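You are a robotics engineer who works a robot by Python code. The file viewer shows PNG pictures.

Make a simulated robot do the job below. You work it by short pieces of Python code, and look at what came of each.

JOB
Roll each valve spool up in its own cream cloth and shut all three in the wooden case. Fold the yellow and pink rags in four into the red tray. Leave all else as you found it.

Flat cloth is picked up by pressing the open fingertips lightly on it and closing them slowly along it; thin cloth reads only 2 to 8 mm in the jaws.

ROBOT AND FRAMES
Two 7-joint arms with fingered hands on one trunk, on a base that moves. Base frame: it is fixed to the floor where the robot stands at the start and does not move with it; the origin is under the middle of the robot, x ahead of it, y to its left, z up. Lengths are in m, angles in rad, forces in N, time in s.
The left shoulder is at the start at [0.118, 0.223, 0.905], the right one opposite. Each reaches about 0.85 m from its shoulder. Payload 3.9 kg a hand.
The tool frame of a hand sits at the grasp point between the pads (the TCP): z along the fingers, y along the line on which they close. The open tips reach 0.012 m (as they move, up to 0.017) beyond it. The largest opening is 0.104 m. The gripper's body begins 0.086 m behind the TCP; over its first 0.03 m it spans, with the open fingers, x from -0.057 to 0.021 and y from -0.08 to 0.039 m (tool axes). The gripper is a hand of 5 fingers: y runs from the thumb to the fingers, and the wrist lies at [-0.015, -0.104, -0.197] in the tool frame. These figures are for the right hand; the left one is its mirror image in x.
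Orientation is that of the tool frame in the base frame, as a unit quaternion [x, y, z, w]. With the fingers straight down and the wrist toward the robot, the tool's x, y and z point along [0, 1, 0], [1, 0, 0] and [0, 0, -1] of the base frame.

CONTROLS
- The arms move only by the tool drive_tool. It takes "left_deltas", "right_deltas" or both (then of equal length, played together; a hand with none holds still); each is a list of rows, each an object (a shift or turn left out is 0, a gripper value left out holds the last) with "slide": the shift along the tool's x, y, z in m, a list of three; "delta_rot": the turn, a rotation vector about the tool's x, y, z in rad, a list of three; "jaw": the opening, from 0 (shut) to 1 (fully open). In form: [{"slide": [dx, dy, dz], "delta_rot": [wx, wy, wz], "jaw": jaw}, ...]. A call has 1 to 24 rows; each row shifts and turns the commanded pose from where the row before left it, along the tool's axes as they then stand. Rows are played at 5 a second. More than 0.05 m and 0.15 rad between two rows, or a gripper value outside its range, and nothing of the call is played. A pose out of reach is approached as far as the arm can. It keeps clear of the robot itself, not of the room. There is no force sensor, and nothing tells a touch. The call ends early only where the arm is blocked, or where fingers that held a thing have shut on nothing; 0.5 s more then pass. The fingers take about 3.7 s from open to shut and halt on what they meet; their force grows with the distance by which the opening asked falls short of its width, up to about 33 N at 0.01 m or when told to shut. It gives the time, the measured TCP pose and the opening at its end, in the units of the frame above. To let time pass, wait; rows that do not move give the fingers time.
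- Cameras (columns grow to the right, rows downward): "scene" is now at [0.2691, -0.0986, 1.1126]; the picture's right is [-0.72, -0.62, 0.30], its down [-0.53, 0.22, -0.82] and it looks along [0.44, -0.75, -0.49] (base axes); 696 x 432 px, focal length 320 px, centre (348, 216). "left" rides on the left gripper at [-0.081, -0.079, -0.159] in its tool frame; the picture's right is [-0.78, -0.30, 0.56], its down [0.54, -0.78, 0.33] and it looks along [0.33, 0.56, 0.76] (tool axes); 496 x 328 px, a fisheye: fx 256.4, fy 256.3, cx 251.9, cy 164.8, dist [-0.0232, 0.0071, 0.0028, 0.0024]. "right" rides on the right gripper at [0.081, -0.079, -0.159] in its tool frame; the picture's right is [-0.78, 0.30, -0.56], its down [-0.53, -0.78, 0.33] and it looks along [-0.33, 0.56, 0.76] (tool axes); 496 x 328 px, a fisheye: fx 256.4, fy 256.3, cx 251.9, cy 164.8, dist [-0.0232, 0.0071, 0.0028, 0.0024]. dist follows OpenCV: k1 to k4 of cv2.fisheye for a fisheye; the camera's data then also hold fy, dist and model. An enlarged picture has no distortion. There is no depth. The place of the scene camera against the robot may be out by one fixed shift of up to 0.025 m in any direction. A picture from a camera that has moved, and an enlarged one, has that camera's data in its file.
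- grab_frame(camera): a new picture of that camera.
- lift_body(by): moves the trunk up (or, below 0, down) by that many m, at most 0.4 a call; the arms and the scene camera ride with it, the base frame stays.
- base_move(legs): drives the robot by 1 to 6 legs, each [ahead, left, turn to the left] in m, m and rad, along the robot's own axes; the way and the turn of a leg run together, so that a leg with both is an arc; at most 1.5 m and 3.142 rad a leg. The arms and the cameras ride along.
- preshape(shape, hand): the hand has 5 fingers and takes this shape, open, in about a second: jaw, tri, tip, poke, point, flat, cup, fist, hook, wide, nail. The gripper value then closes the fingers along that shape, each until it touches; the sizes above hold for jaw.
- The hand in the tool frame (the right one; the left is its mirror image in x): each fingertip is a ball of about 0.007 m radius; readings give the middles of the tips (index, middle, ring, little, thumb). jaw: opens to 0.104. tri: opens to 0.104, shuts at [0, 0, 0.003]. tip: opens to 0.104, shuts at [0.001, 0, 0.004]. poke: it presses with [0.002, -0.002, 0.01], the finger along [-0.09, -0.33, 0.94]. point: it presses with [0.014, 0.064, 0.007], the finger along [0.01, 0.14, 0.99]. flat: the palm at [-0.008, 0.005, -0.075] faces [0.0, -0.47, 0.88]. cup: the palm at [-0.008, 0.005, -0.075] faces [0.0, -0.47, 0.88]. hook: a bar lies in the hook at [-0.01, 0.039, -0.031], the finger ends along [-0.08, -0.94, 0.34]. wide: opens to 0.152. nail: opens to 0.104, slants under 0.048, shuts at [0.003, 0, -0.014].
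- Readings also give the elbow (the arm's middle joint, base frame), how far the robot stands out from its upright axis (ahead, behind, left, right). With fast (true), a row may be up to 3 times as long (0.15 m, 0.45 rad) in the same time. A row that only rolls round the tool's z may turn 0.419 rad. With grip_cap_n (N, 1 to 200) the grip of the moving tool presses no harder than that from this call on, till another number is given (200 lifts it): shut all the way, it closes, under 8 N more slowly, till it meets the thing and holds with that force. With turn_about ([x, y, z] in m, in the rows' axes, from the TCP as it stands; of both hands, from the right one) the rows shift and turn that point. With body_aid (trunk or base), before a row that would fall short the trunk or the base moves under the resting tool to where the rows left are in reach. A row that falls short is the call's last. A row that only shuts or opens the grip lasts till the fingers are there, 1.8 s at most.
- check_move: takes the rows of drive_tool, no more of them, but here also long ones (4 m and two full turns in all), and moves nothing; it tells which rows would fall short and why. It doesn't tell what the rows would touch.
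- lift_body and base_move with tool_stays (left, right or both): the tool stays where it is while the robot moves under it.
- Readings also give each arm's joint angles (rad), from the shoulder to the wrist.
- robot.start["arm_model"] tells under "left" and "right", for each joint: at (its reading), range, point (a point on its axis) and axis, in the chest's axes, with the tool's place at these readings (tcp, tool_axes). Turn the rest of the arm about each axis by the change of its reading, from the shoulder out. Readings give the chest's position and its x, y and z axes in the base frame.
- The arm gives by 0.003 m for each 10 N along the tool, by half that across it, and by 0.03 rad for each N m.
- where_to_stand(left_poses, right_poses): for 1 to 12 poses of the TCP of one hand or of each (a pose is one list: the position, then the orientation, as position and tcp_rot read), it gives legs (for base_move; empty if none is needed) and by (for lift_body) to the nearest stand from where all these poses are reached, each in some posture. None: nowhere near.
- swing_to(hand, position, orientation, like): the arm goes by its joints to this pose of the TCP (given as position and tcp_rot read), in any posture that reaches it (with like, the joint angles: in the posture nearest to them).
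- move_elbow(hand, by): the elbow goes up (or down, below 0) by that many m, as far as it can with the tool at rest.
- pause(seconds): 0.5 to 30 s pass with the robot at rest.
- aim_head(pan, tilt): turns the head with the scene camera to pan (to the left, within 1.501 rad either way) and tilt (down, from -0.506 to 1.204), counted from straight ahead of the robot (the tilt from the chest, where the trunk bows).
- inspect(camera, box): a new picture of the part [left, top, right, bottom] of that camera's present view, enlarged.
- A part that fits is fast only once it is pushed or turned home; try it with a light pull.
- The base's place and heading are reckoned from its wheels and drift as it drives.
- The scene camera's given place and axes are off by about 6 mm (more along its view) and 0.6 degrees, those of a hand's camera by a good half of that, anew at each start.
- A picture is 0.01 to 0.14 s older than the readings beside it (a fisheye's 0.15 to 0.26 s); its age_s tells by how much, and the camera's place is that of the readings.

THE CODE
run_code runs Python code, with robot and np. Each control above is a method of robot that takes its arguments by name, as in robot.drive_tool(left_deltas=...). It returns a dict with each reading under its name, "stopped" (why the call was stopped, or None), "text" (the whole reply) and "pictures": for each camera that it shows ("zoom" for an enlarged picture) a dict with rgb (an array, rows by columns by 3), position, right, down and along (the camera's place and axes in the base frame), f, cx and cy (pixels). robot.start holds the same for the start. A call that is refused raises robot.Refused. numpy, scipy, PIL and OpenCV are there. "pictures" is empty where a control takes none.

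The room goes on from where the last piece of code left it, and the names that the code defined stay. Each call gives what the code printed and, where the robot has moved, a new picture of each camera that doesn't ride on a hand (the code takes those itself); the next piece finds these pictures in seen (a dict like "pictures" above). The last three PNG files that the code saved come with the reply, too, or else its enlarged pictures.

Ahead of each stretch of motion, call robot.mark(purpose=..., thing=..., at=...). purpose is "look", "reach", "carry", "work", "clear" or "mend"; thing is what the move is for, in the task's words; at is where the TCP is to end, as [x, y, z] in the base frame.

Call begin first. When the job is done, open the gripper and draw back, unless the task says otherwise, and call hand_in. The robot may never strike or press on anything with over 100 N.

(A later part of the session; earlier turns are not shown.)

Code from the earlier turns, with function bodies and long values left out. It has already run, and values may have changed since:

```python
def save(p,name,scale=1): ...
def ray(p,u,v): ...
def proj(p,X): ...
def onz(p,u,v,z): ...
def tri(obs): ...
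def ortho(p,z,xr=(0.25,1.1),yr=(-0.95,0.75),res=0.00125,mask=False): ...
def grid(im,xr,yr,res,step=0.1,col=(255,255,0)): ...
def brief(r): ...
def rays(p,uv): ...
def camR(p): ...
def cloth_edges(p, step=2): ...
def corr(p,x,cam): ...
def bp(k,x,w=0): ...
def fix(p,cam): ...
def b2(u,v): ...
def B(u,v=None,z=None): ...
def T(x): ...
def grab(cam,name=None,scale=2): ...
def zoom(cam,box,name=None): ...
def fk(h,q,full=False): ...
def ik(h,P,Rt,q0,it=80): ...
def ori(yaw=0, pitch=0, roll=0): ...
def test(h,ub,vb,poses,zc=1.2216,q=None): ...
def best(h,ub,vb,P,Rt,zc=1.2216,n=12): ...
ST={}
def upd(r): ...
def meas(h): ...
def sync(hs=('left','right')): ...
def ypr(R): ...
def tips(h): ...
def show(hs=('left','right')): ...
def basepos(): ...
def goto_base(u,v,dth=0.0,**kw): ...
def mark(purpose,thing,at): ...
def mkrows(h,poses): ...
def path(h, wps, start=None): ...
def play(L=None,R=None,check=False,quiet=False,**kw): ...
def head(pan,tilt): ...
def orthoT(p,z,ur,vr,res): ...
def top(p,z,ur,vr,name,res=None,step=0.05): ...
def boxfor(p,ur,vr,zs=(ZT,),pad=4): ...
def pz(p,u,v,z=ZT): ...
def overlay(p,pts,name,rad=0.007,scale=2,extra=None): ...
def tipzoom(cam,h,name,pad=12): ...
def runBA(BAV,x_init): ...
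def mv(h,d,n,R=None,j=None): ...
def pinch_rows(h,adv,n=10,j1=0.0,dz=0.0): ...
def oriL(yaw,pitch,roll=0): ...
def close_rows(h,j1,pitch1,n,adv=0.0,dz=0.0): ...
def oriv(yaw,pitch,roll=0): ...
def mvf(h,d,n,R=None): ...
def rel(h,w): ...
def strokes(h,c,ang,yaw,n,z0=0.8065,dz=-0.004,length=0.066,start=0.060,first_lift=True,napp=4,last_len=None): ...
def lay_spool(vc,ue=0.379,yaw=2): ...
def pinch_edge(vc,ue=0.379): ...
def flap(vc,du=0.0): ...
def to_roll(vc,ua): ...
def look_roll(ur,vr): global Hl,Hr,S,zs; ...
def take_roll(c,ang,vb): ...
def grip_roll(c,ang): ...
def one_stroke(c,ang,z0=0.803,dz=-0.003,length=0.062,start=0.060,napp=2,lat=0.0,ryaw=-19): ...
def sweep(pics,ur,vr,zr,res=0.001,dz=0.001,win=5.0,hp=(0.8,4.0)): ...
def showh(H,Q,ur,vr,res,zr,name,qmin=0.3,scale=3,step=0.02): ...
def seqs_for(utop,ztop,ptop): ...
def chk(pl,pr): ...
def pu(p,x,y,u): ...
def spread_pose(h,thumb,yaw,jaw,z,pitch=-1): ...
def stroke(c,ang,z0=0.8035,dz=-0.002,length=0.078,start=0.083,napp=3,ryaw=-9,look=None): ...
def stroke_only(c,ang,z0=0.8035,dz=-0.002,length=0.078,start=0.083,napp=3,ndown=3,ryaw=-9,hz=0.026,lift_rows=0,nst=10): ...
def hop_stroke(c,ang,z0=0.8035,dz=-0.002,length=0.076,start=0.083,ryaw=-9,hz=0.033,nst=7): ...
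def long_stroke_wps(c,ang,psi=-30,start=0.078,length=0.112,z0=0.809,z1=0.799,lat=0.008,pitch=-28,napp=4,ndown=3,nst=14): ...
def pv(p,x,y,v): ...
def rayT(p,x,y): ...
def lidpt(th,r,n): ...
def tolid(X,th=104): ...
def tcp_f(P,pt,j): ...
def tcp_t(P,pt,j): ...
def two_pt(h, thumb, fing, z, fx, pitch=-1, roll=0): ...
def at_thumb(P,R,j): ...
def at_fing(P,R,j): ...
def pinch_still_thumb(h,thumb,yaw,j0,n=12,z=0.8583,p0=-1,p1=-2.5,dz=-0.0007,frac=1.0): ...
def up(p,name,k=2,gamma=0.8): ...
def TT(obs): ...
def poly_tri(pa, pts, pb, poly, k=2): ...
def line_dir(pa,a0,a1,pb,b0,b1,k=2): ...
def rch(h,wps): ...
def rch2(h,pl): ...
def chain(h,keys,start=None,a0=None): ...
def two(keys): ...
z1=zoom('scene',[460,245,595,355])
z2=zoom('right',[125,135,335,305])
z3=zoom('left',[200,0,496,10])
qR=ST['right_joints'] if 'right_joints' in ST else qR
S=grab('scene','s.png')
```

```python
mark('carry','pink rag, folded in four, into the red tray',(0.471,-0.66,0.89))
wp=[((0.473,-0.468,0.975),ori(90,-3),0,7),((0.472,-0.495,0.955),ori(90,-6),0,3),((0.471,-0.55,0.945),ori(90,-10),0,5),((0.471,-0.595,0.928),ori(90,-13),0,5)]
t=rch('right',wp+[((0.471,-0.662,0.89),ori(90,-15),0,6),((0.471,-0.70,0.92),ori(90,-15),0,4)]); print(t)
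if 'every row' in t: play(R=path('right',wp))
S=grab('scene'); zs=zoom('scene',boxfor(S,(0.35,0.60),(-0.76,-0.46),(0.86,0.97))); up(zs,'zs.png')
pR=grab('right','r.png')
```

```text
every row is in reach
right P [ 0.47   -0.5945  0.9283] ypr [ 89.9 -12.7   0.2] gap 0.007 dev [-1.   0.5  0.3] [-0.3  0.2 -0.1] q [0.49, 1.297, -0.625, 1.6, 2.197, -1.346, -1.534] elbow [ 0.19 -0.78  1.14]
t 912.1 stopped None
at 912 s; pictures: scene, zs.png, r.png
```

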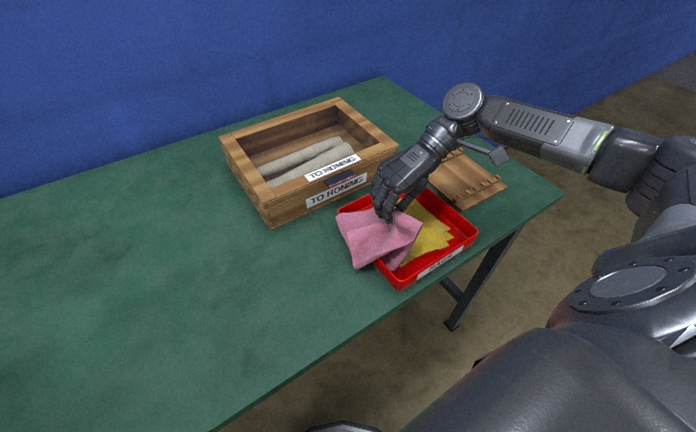

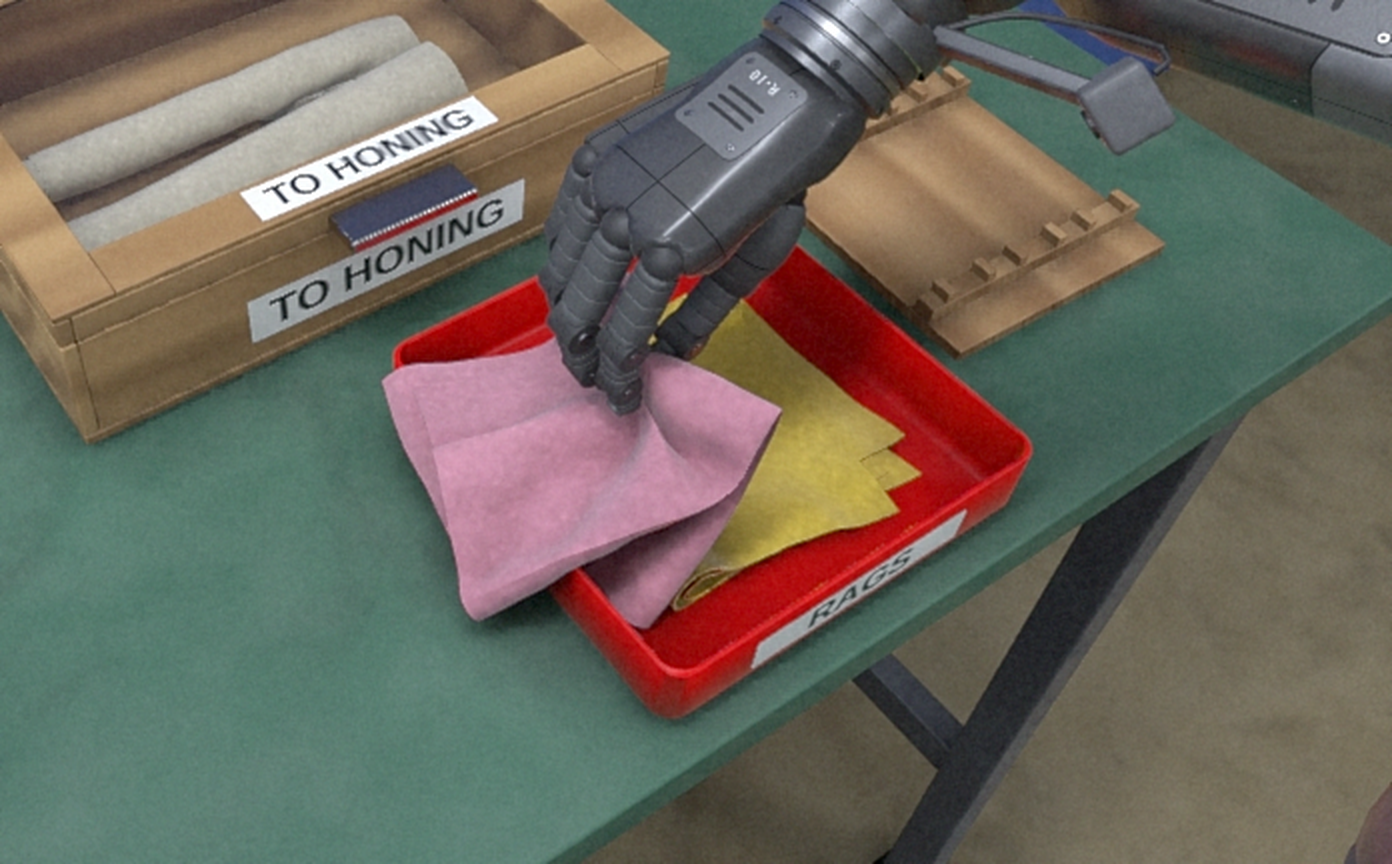

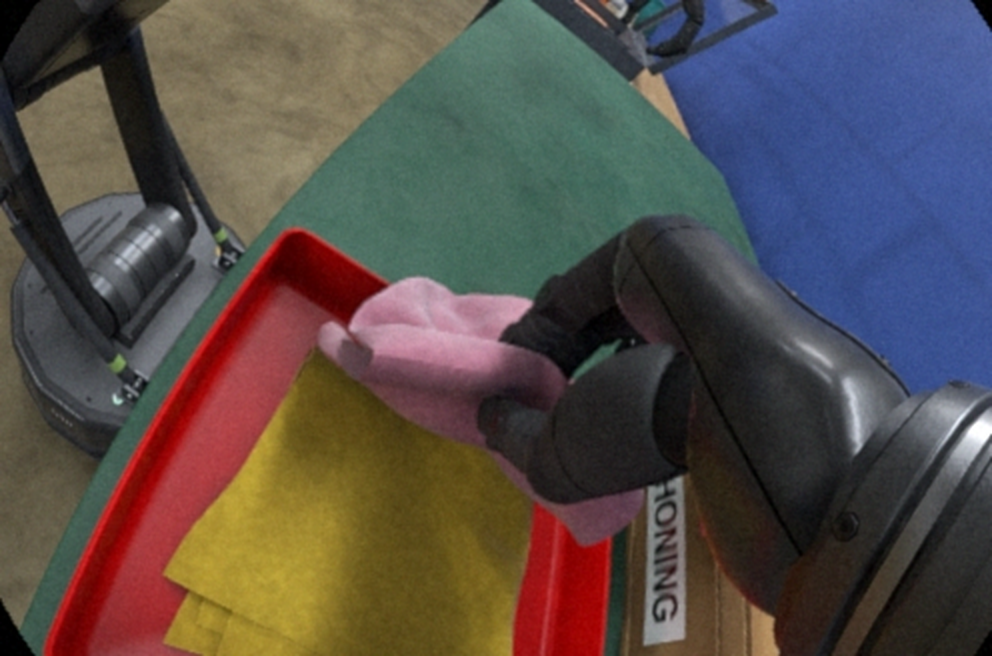

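```python
wp=[((0.472,-0.635,0.918),ori(90,-16),0,4),((0.473,-0.663,0.898),ori(90,-18),0,4),((0.473,-0.667,0.889),ori(90,-18),0,3)]
t=rch('right',wp); print(t)
if 'every row' in t: play(R=path('right',wp))
S=grab('scene'); zs=zoom('scene',boxfor(S,(0.35,0.60),(-0.76,-0.50),(0.86,0.93))); up(zs,'zs.png')
pR=grab('right','r.png')
```

```text
every row is in reach
right P [ 0.4725 -0.6669  0.8887] ypr [ 89.9 -17.6  -0.1] gap 0.007 dev [-0.5  0.1 -0.3] [-0.4 -0.1 -0.1] q [0.469, 1.211, -0.602, 1.223, 2.244, -1.548, -1.82] elbow [ 0.2  -0.77  1.12]
t 914.9 stopped None
at 915 s; pictures: scene, zs.png, r.png
```

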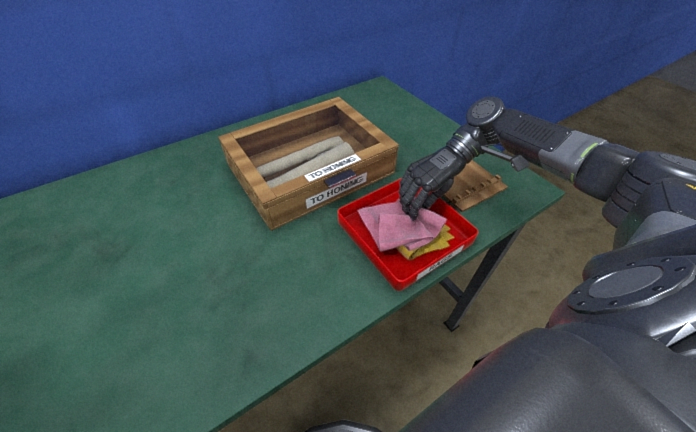

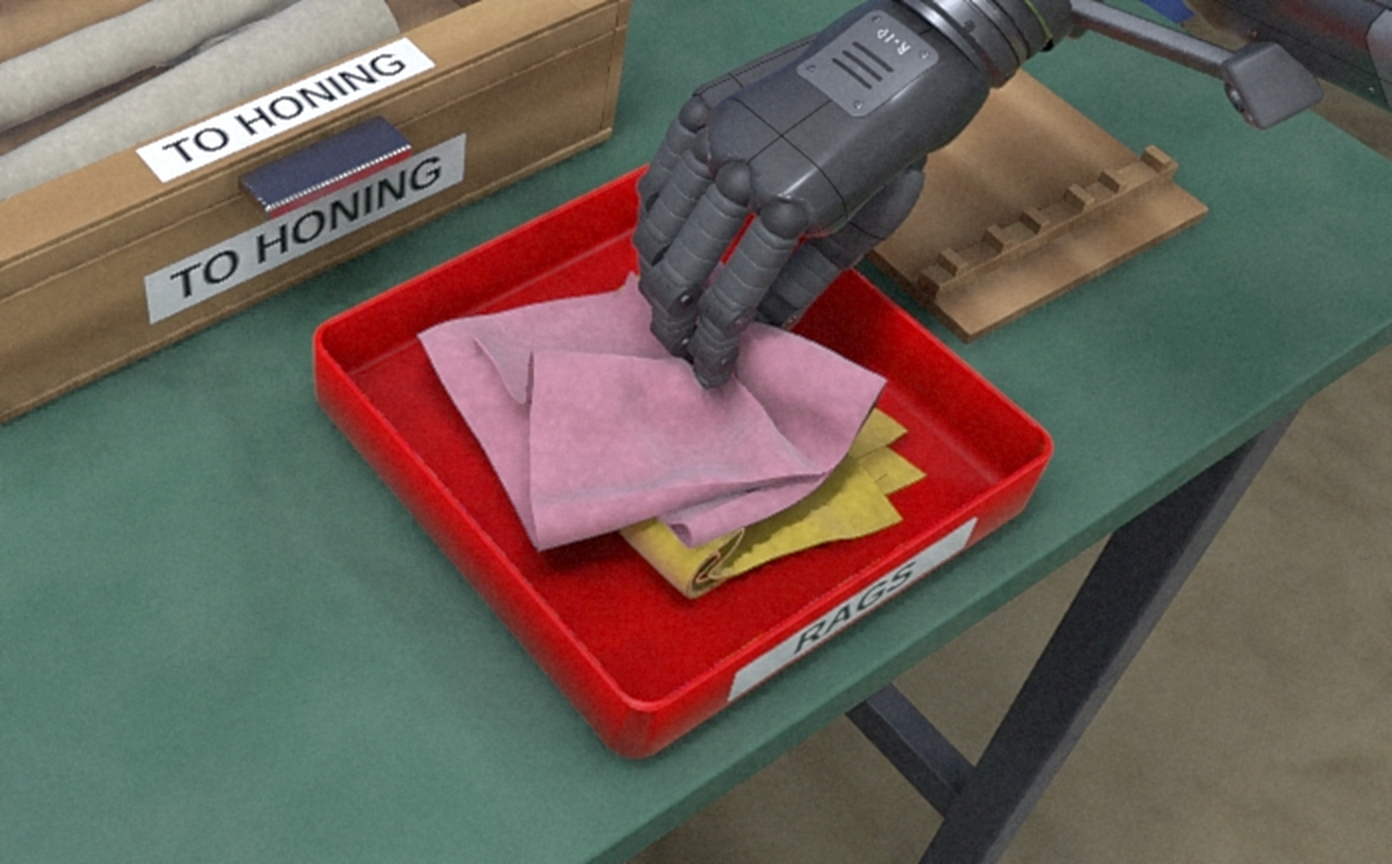

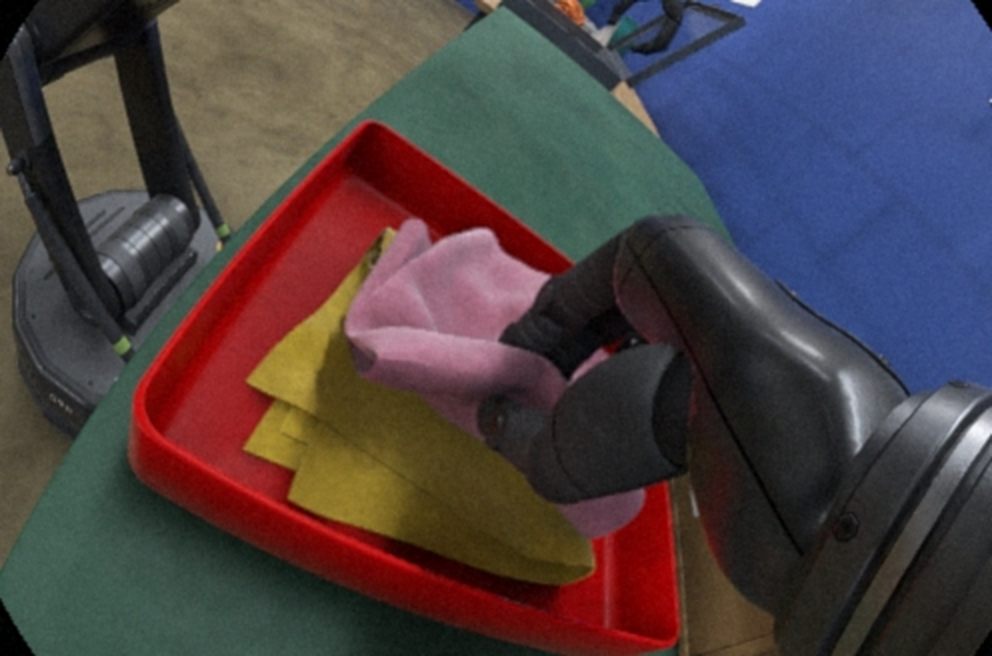

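```python
top(zs,0.868,(0.35,0.60),(-0.76,-0.50),'top.png',step=0.02)
z2=zoom('right',[110,90,270,260]); up(z2,'z2.png')
z1=zoom('scene',[355,195,460,268]); up(z1,'z1.png')
```

```text
at 915 s; pictures: top.png, z2.png, z1.png
```

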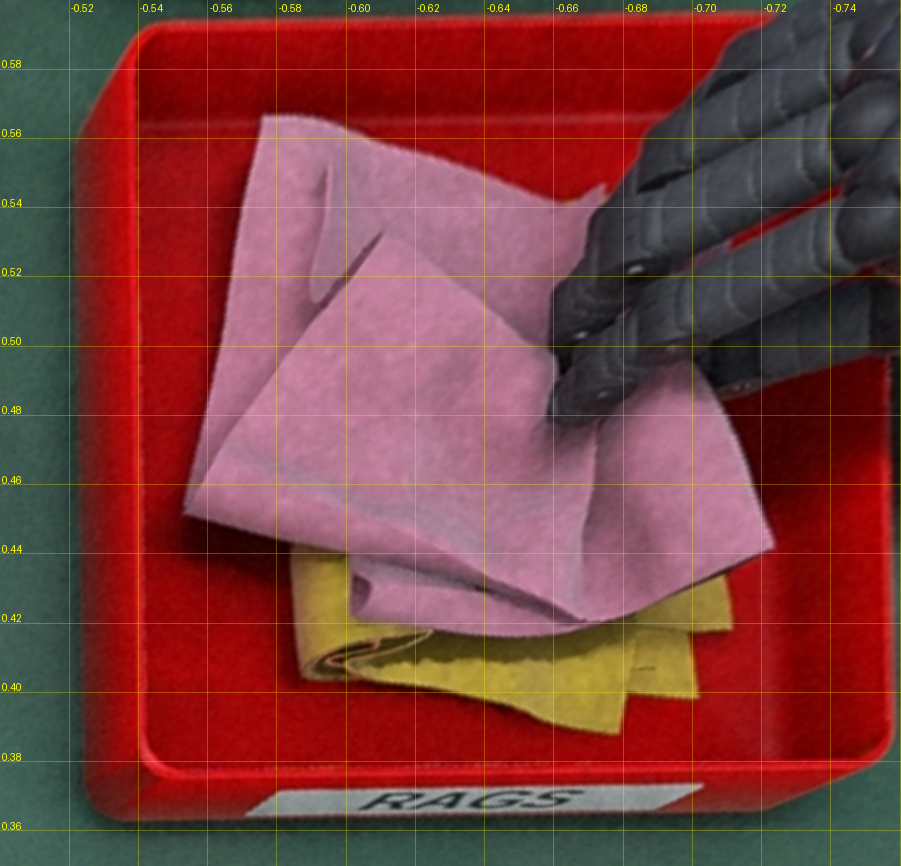

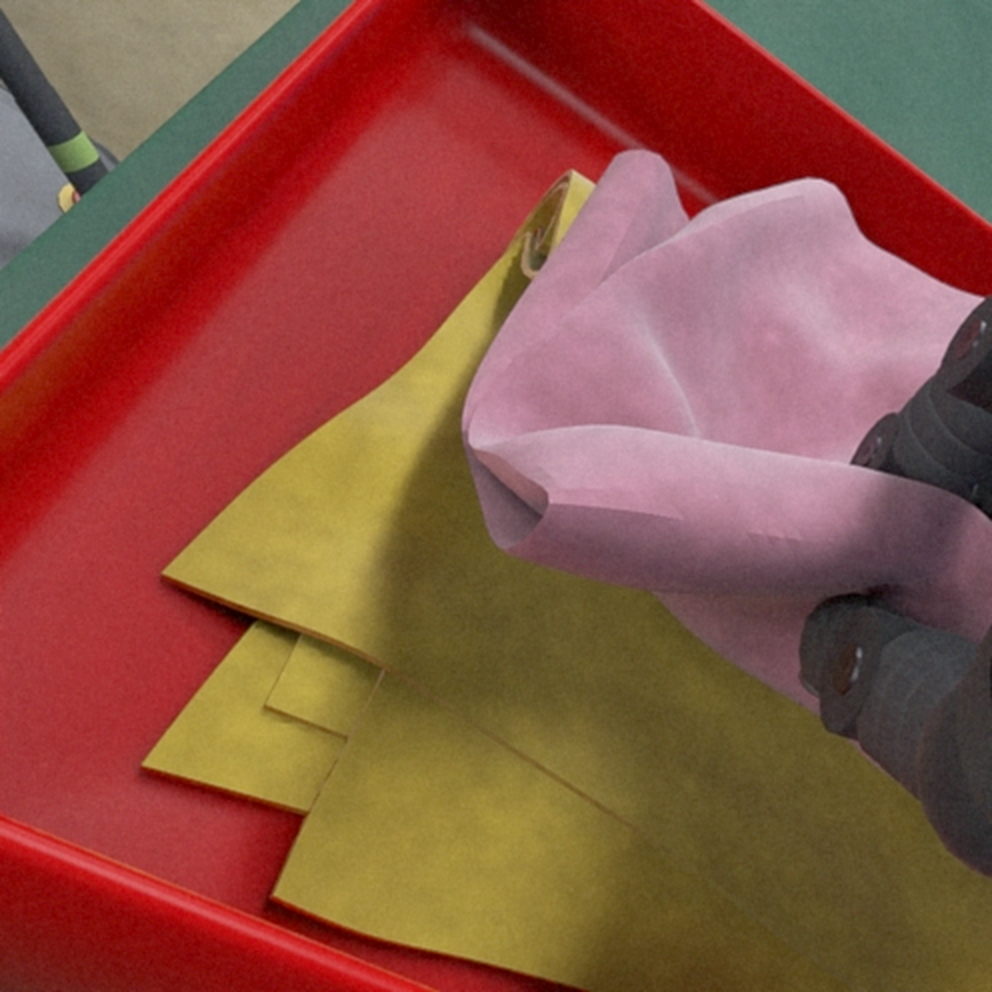

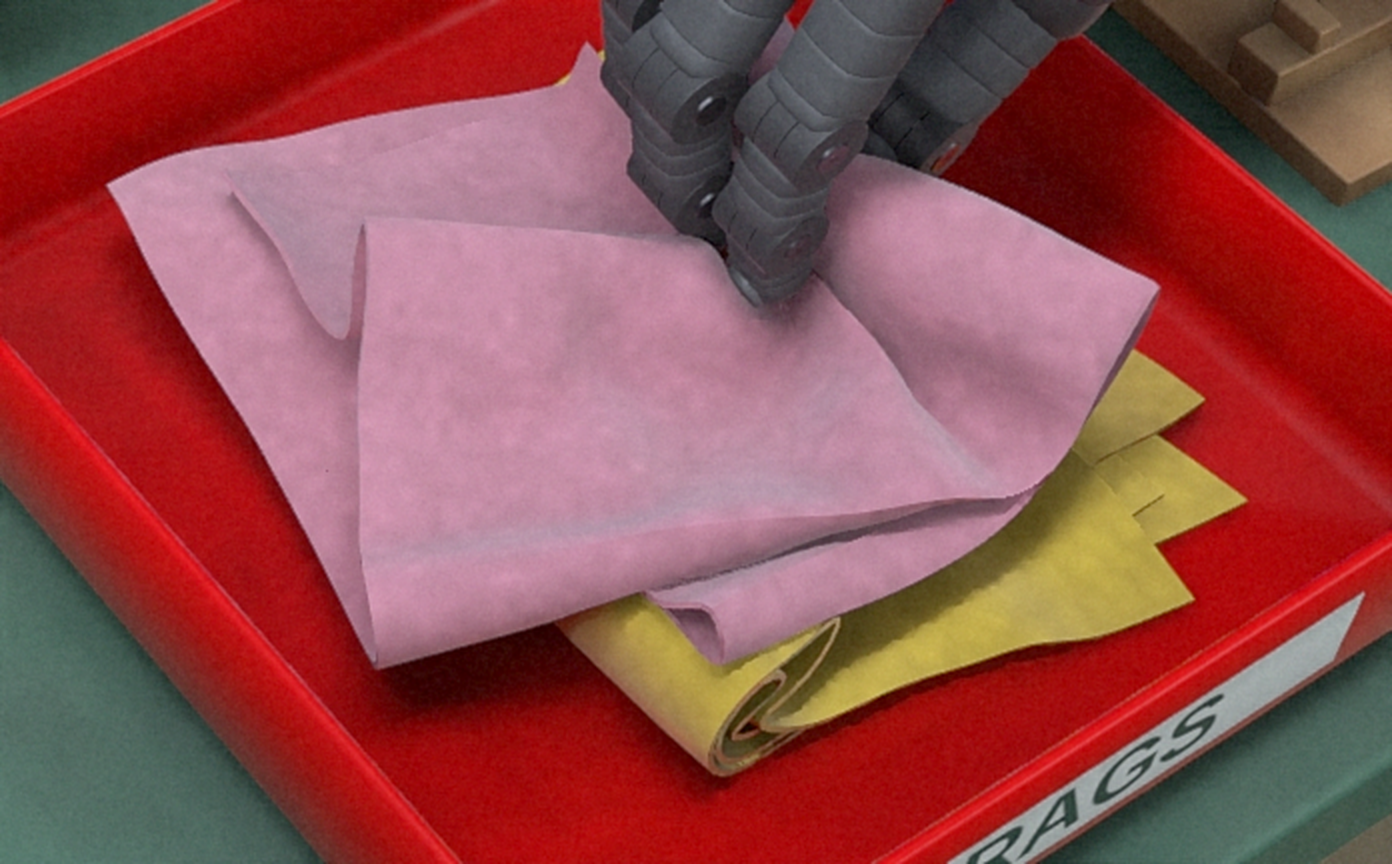

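```python
mark('mend','lift the pink rag off the rolled edge of the yellow rag',(0.473,-0.66,1.04))
play(R=path('right',[((0.473,-0.648,0.915),ori(90,-18),0,4),((0.473,-0.62,0.955),ori(90,-16),0,5),((0.473,-0.65,1.05),ori(90,-12),0,7)]))
S=grab('scene'); zs=zoom('scene',boxfor(S,(0.35,0.60),(-0.76,-0.50),(0.86,1.06))); up(zs,'zs.png')
top(zs,0.862,(0.35,0.60),(-0.76,-0.50),'top.png',step=0.02)
pR=grab('right','r.png')
```

```text
right P [ 0.4727 -0.6494  1.0501] ypr [ 90.  -12.    0.2] gap 0.007 dev [-0.3  0.6  0.1] [-0.   0.2  0. ] q [0.703, 1.368, -0.517, 1.506, 2.258, -1.653, -1.41] elbow [ 0.19 -0.78  1.17]
t 918.7 stopped None
at 920 s; pictures: scene, zs.png, top.png, r.png
```

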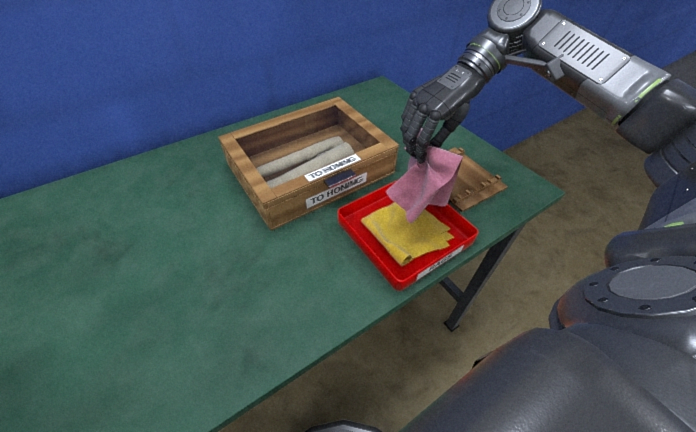

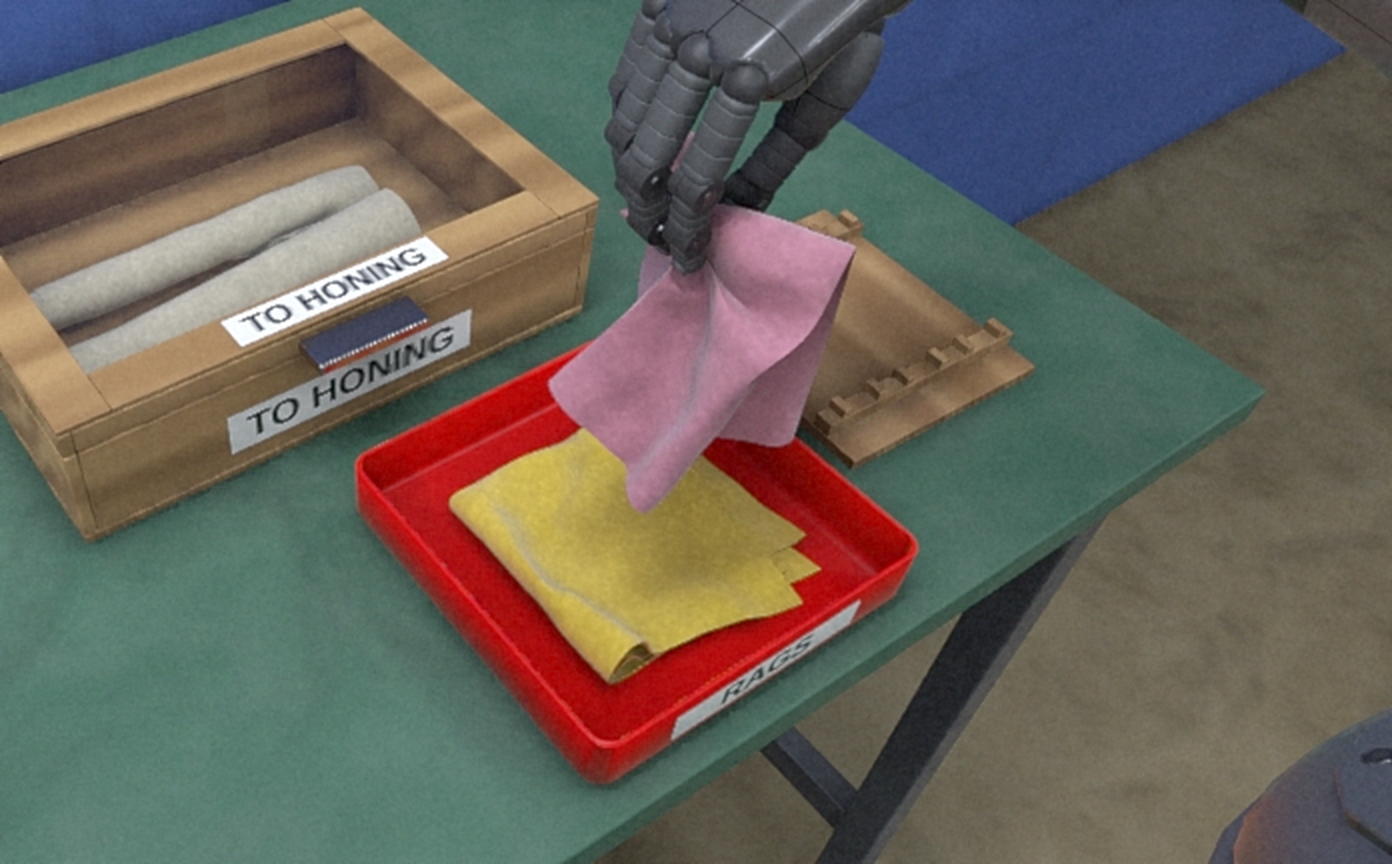

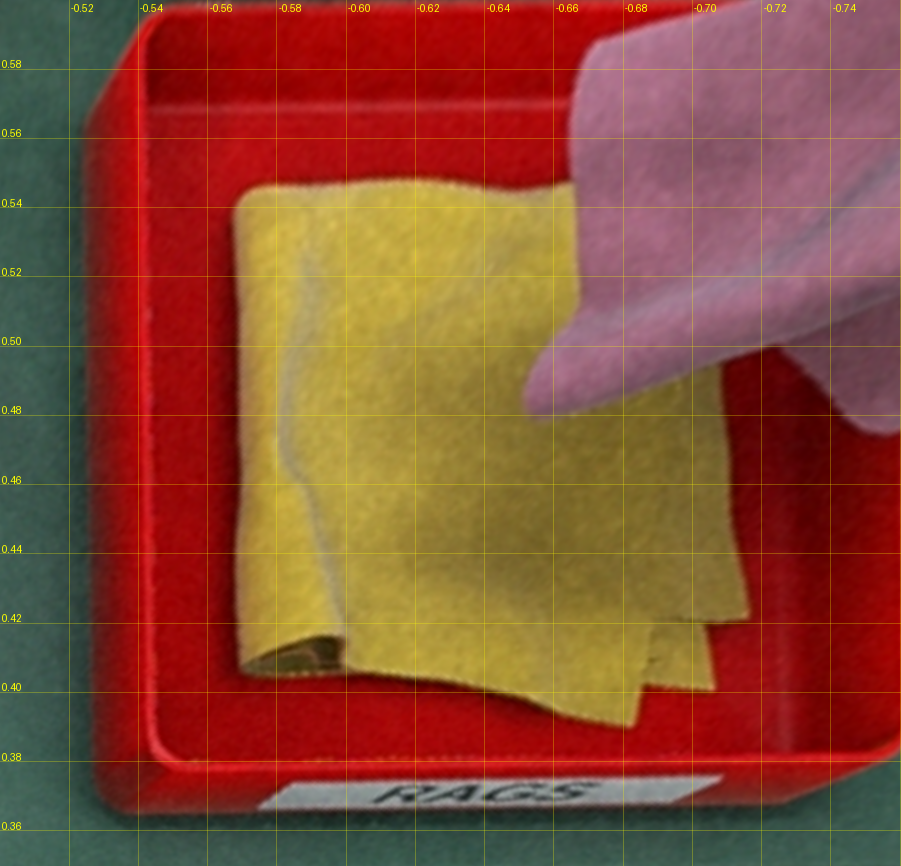

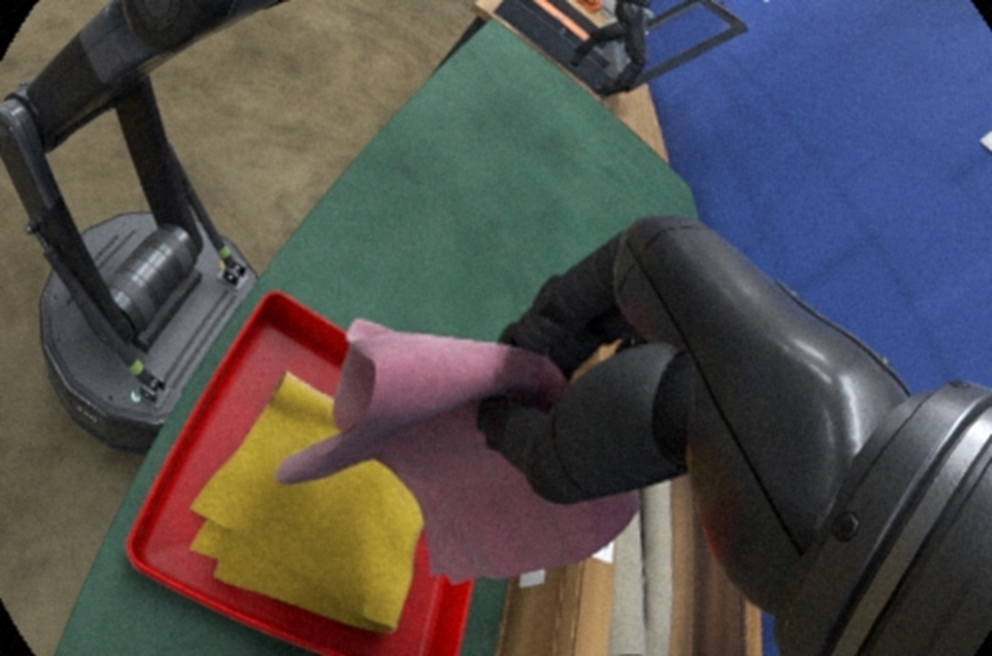

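```python
z2=zoom('right',[125,135,335,305]); up(z2,'z2.png')
z1=zoom('scene',[375,135,475,230]); up(z1,'z1.png')
z4=zoom('scene',[350,200,430,272]); up(z4,'z4.png')
print('R near',TT([(zs,790/2,445/2),(pR,282/2,479/2)]))
print('L near',TT([(zs,640/2,510/2),(pR,357/2,323/2)]))
print('yellow fold near',TT([(zs,613/2,683/2),(pR,288/2,372/2)]))
```

```text
R near (array([ 0.421, -0.672,  0.959]), [0.0006, 0.0006])
L near (array([ 0.42 , -0.579,  0.973]), [0.0001, 0.0001])
yellow fold near (array([ 0.403, -0.567,  0.87 ]), [0.0011, 0.0011])
at 920 s; pictures: z2.png, z1.png, z4.png
```

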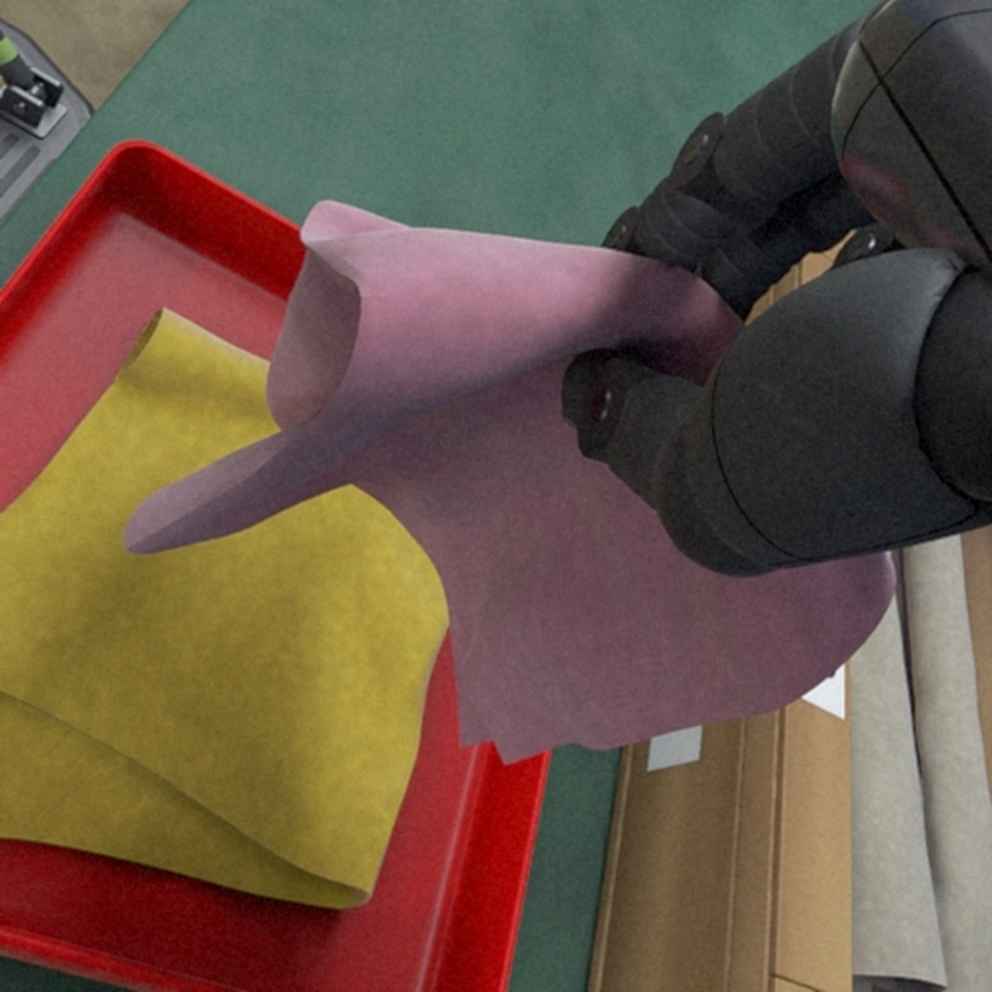

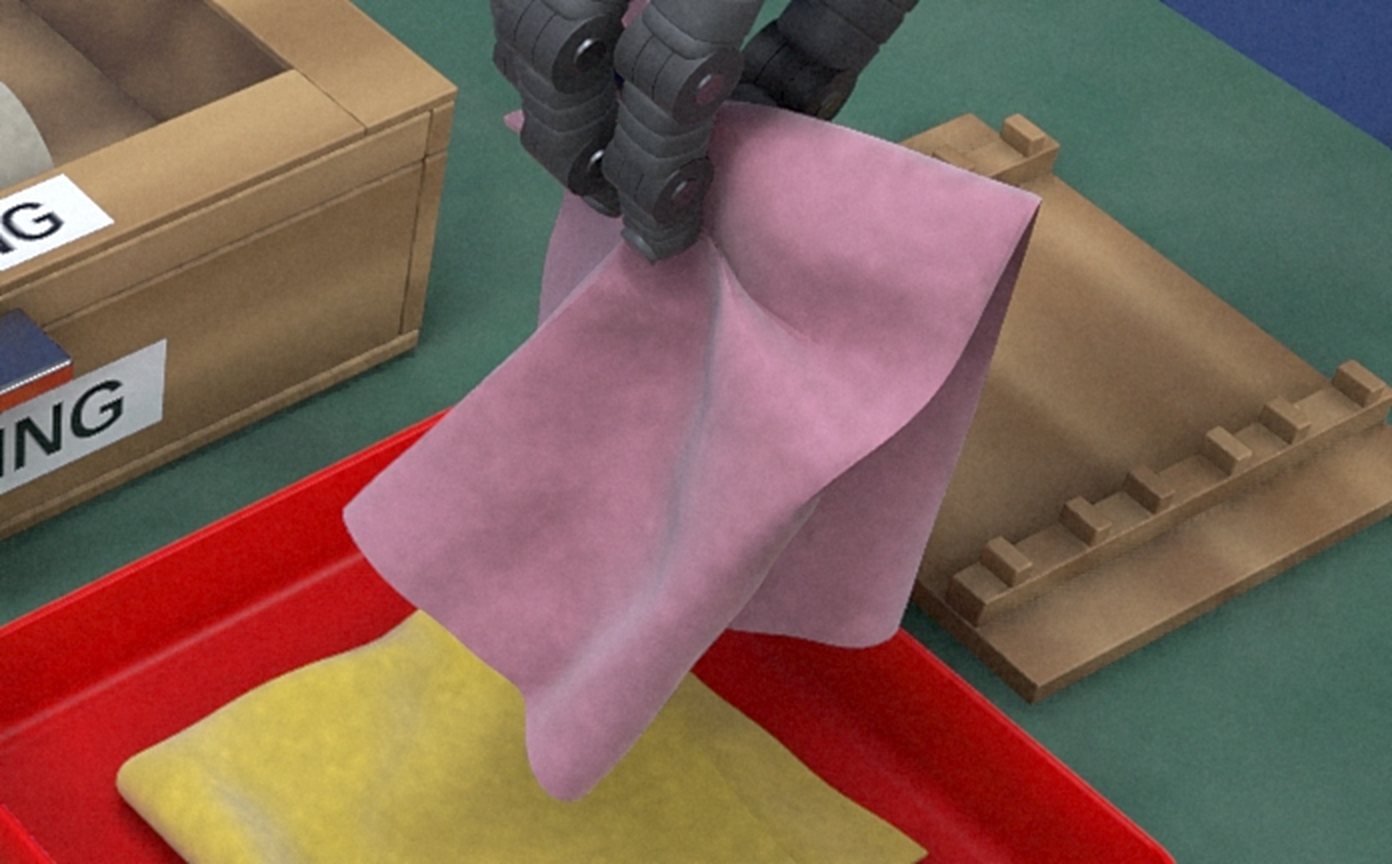

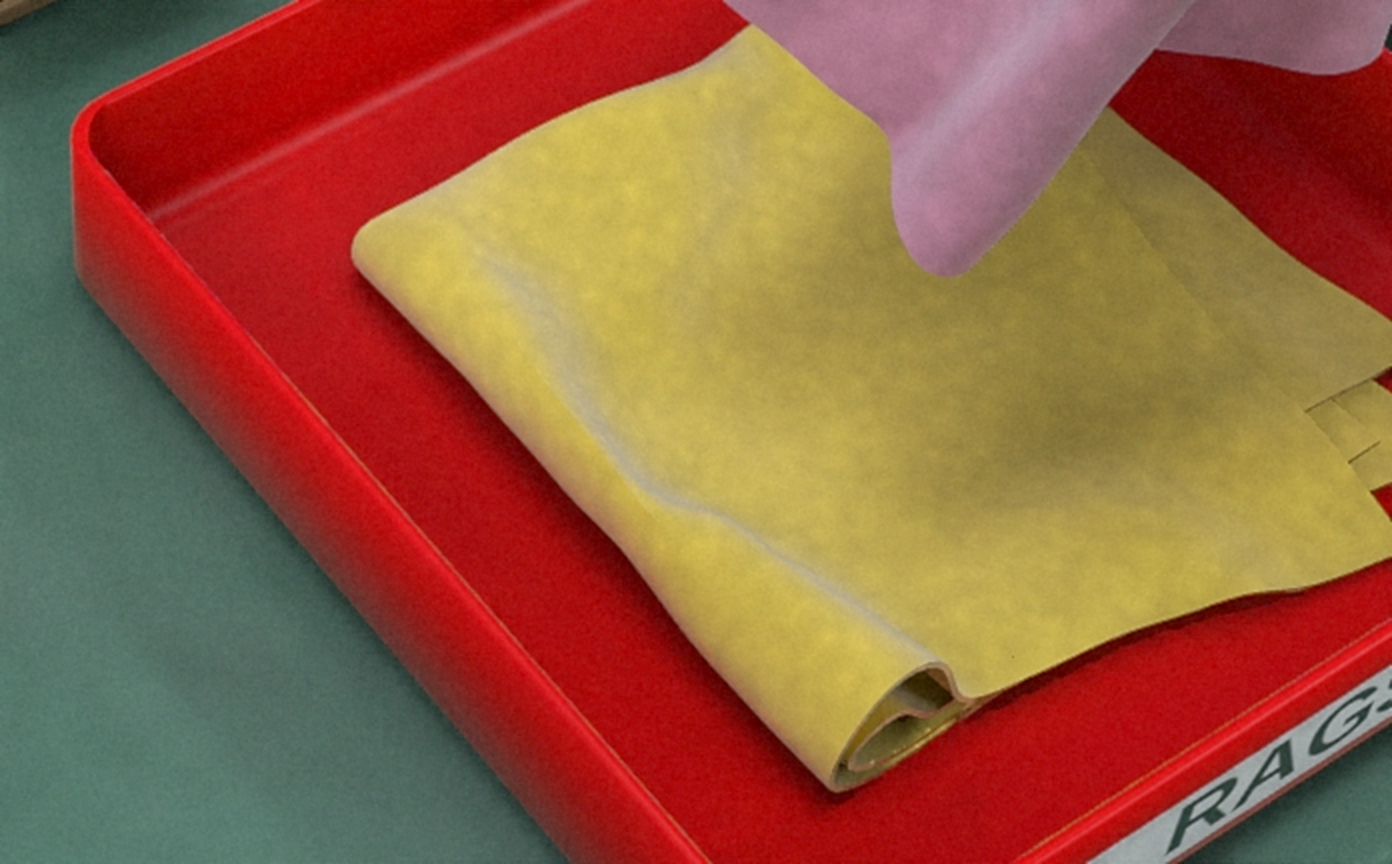

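```python
mark('carry','pink rag, folded in four, into the red tray',(0.473,-0.61,0.892))
wp=[((0.474,-0.73,1.04),ori(90,14),0,6),((0.475,-0.785,1.0),ori(90,42),0,7)]
t=rch('right',wp+[((0.475,-0.76,0.96),ori(90,42),0,4),((0.475,-0.66,0.93),ori(90,38),0,6),((0.475,-0.61,0.892),ori(90,32),0,6)]); print(t)
if 'every row' in t: play(R=path('right',wp))
S=grab('scene'); zs=zoom('scene',boxfor(S,(0.38,0.58),(-0.86,-0.68),(0.86,1.03))); up(zs,'zs.png')
z2=zoom('right',[115,125,335,315]); up(z2,'z2.png')
```

```text
every row is in reach
right P [ 0.4742 -0.7847  1.001 ] ypr [90.  42.1  0.1] gap 0.0058 dev [-0.8  0.3  1. ] [-0.1  0.1 -0.1] q [0.805, 1.365, -0.67, 1.686, 1.354, -1.74, -1.332] elbow [ 0.19 -0.78  1.18]
t 923.0 stopped None
at 923 s; pictures: scene, zs.png, z2.png
```

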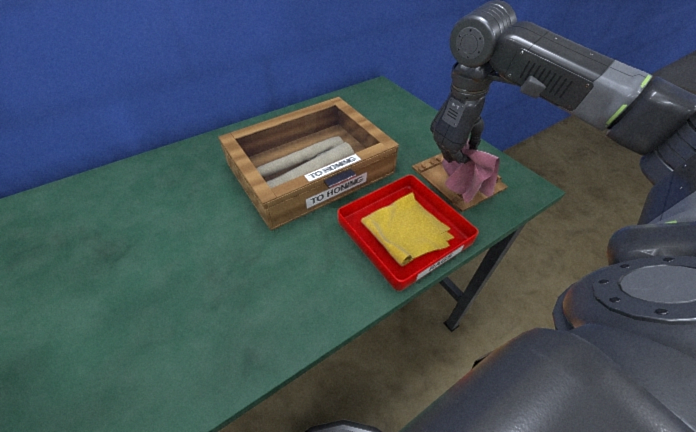

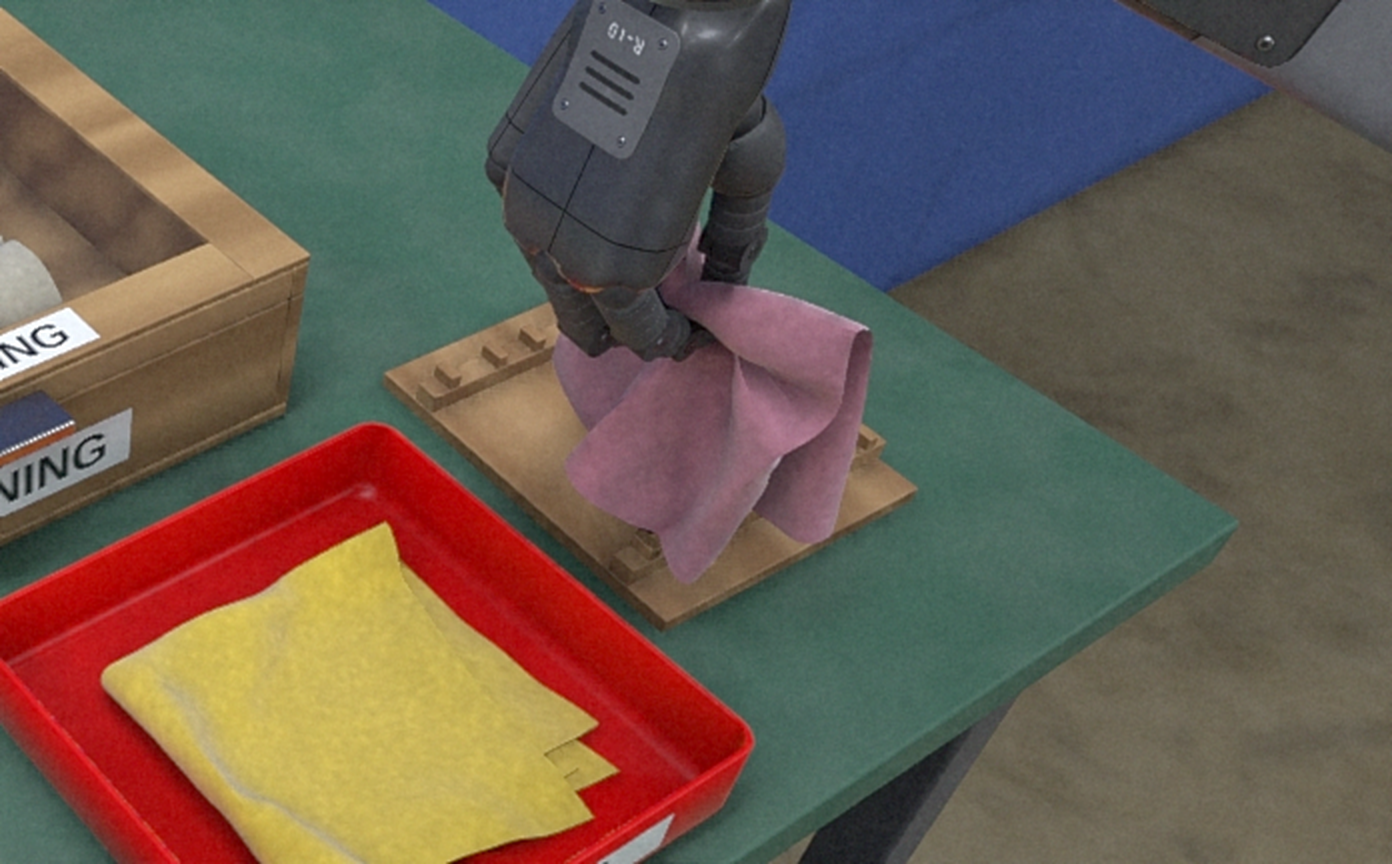

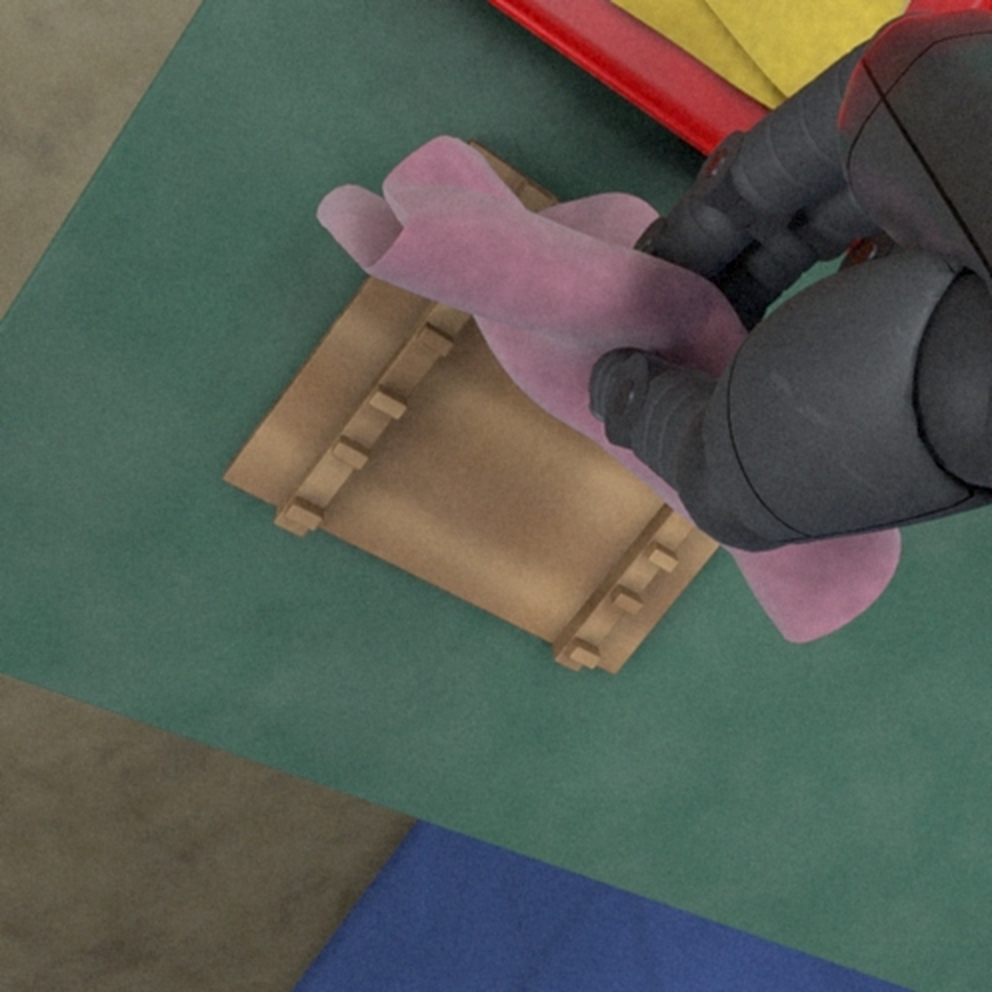

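```python
print('L near',TT([(zs,688/2,580/2),(z2,445/2,140/2)]))
print('crest end',TT([(zs,568/2,472/2),(z2,625/2,196/2)]))
print('R near',TT([(zs,815/2,542/2),(z2,335/2,192/2)]))
print('rest corner',TT([(zs,917/2,490/2),(z2,223/2,478/2)]))
print('rail post',TT([(zs,872/2,432/2),(z2,300/2,512/2)]))
print('rest near-left',np.round(pz(zs,665/2,618/2,0.86),3),'rim',np.round(pz(zs,752/2,735/2,0.889),3),np.round(pz(z2,600/2,72/2,0.889),3),np.round(pz(zs,390/2,427/2,0.889),3))
print('yellow corners',[np.round(pz(zs,x/2,y/2,0.861),3) for x,y in ((598,723),(620,770),(592,818),(400,565))])
show(['right'])
```

```text
L near (array([ 0.434, -0.772,  0.894]), [0.0054, 0.0054])
crest end (array([ 0.485, -0.754,  0.916]), [0.0079, 0.0079])
R near (array([ 0.411, -0.797,  0.924]), [0.0013, 0.0013])
rest corner (array([ 0.436, -0.917,  0.868]), [0.0004, 0.0004])
rail post (array([ 0.459, -0.903,  0.89 ]), [0.0, 0.0])
rest near-left [ 0.446 -0.779  0.86 ] rim [ 0.375 -0.738  0.889] [ 0.456 -0.732  0.889] [ 0.571 -0.736  0.889]
yellow corners [array([ 0.421, -0.717,  0.861]), array([ 0.401, -0.707,  0.861]), array([ 0.39 , -0.683,  0.861]), array([ 0.526, -0.708,  0.861])]
right P [ 0.4742 -0.7847  1.001 ] ypr [90.  42.1  0.1] gap 0.0058 dev [-0.8  0.3  1. ] [-0.1  0.1 -0.1] q [0.805, 1.365, -0.67, 1.686, 1.354, -1.74, -1.332] elbow [ 0.19 -0.78  1.18]
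t 923.0 stopped None
at 923 s; pictures: none, as the robot has not moved
```

```python
wp=[((0.476,-0.781,0.967),ori(90,42),0,4),((0.476,-0.745,0.958),ori(90,42),0,3),((0.476,-0.70,0.945),ori(90,40),0,4),((0.476,-0.66,0.928),ori(90,38),0,4)]
play(R=path('right',wp))
S=grab('scene'); zs=zoom('scene',boxfor(S,(0.36,0.59),(-0.80,-0.54),(0.86,0.96))); up(zs,'zs.png')
z2=zoom('right',[115,105,345,325]); up(z2,'z2.png')
```

```text
right P [ 0.4759 -0.6593  0.9284] ypr [89.8 38.4 -0.2] gap 0.0055 dev [-0.1  0.7  0.4] [-0.4 -0.1 -0.1] q [0.737, 1.196, -0.77, 1.89, 1.281, -1.658, -0.998] elbow [ 0.23 -0.77  1.13]
t 926.8 stopped None
at 928 s; pictures: scene, zs.png, z2.png
```

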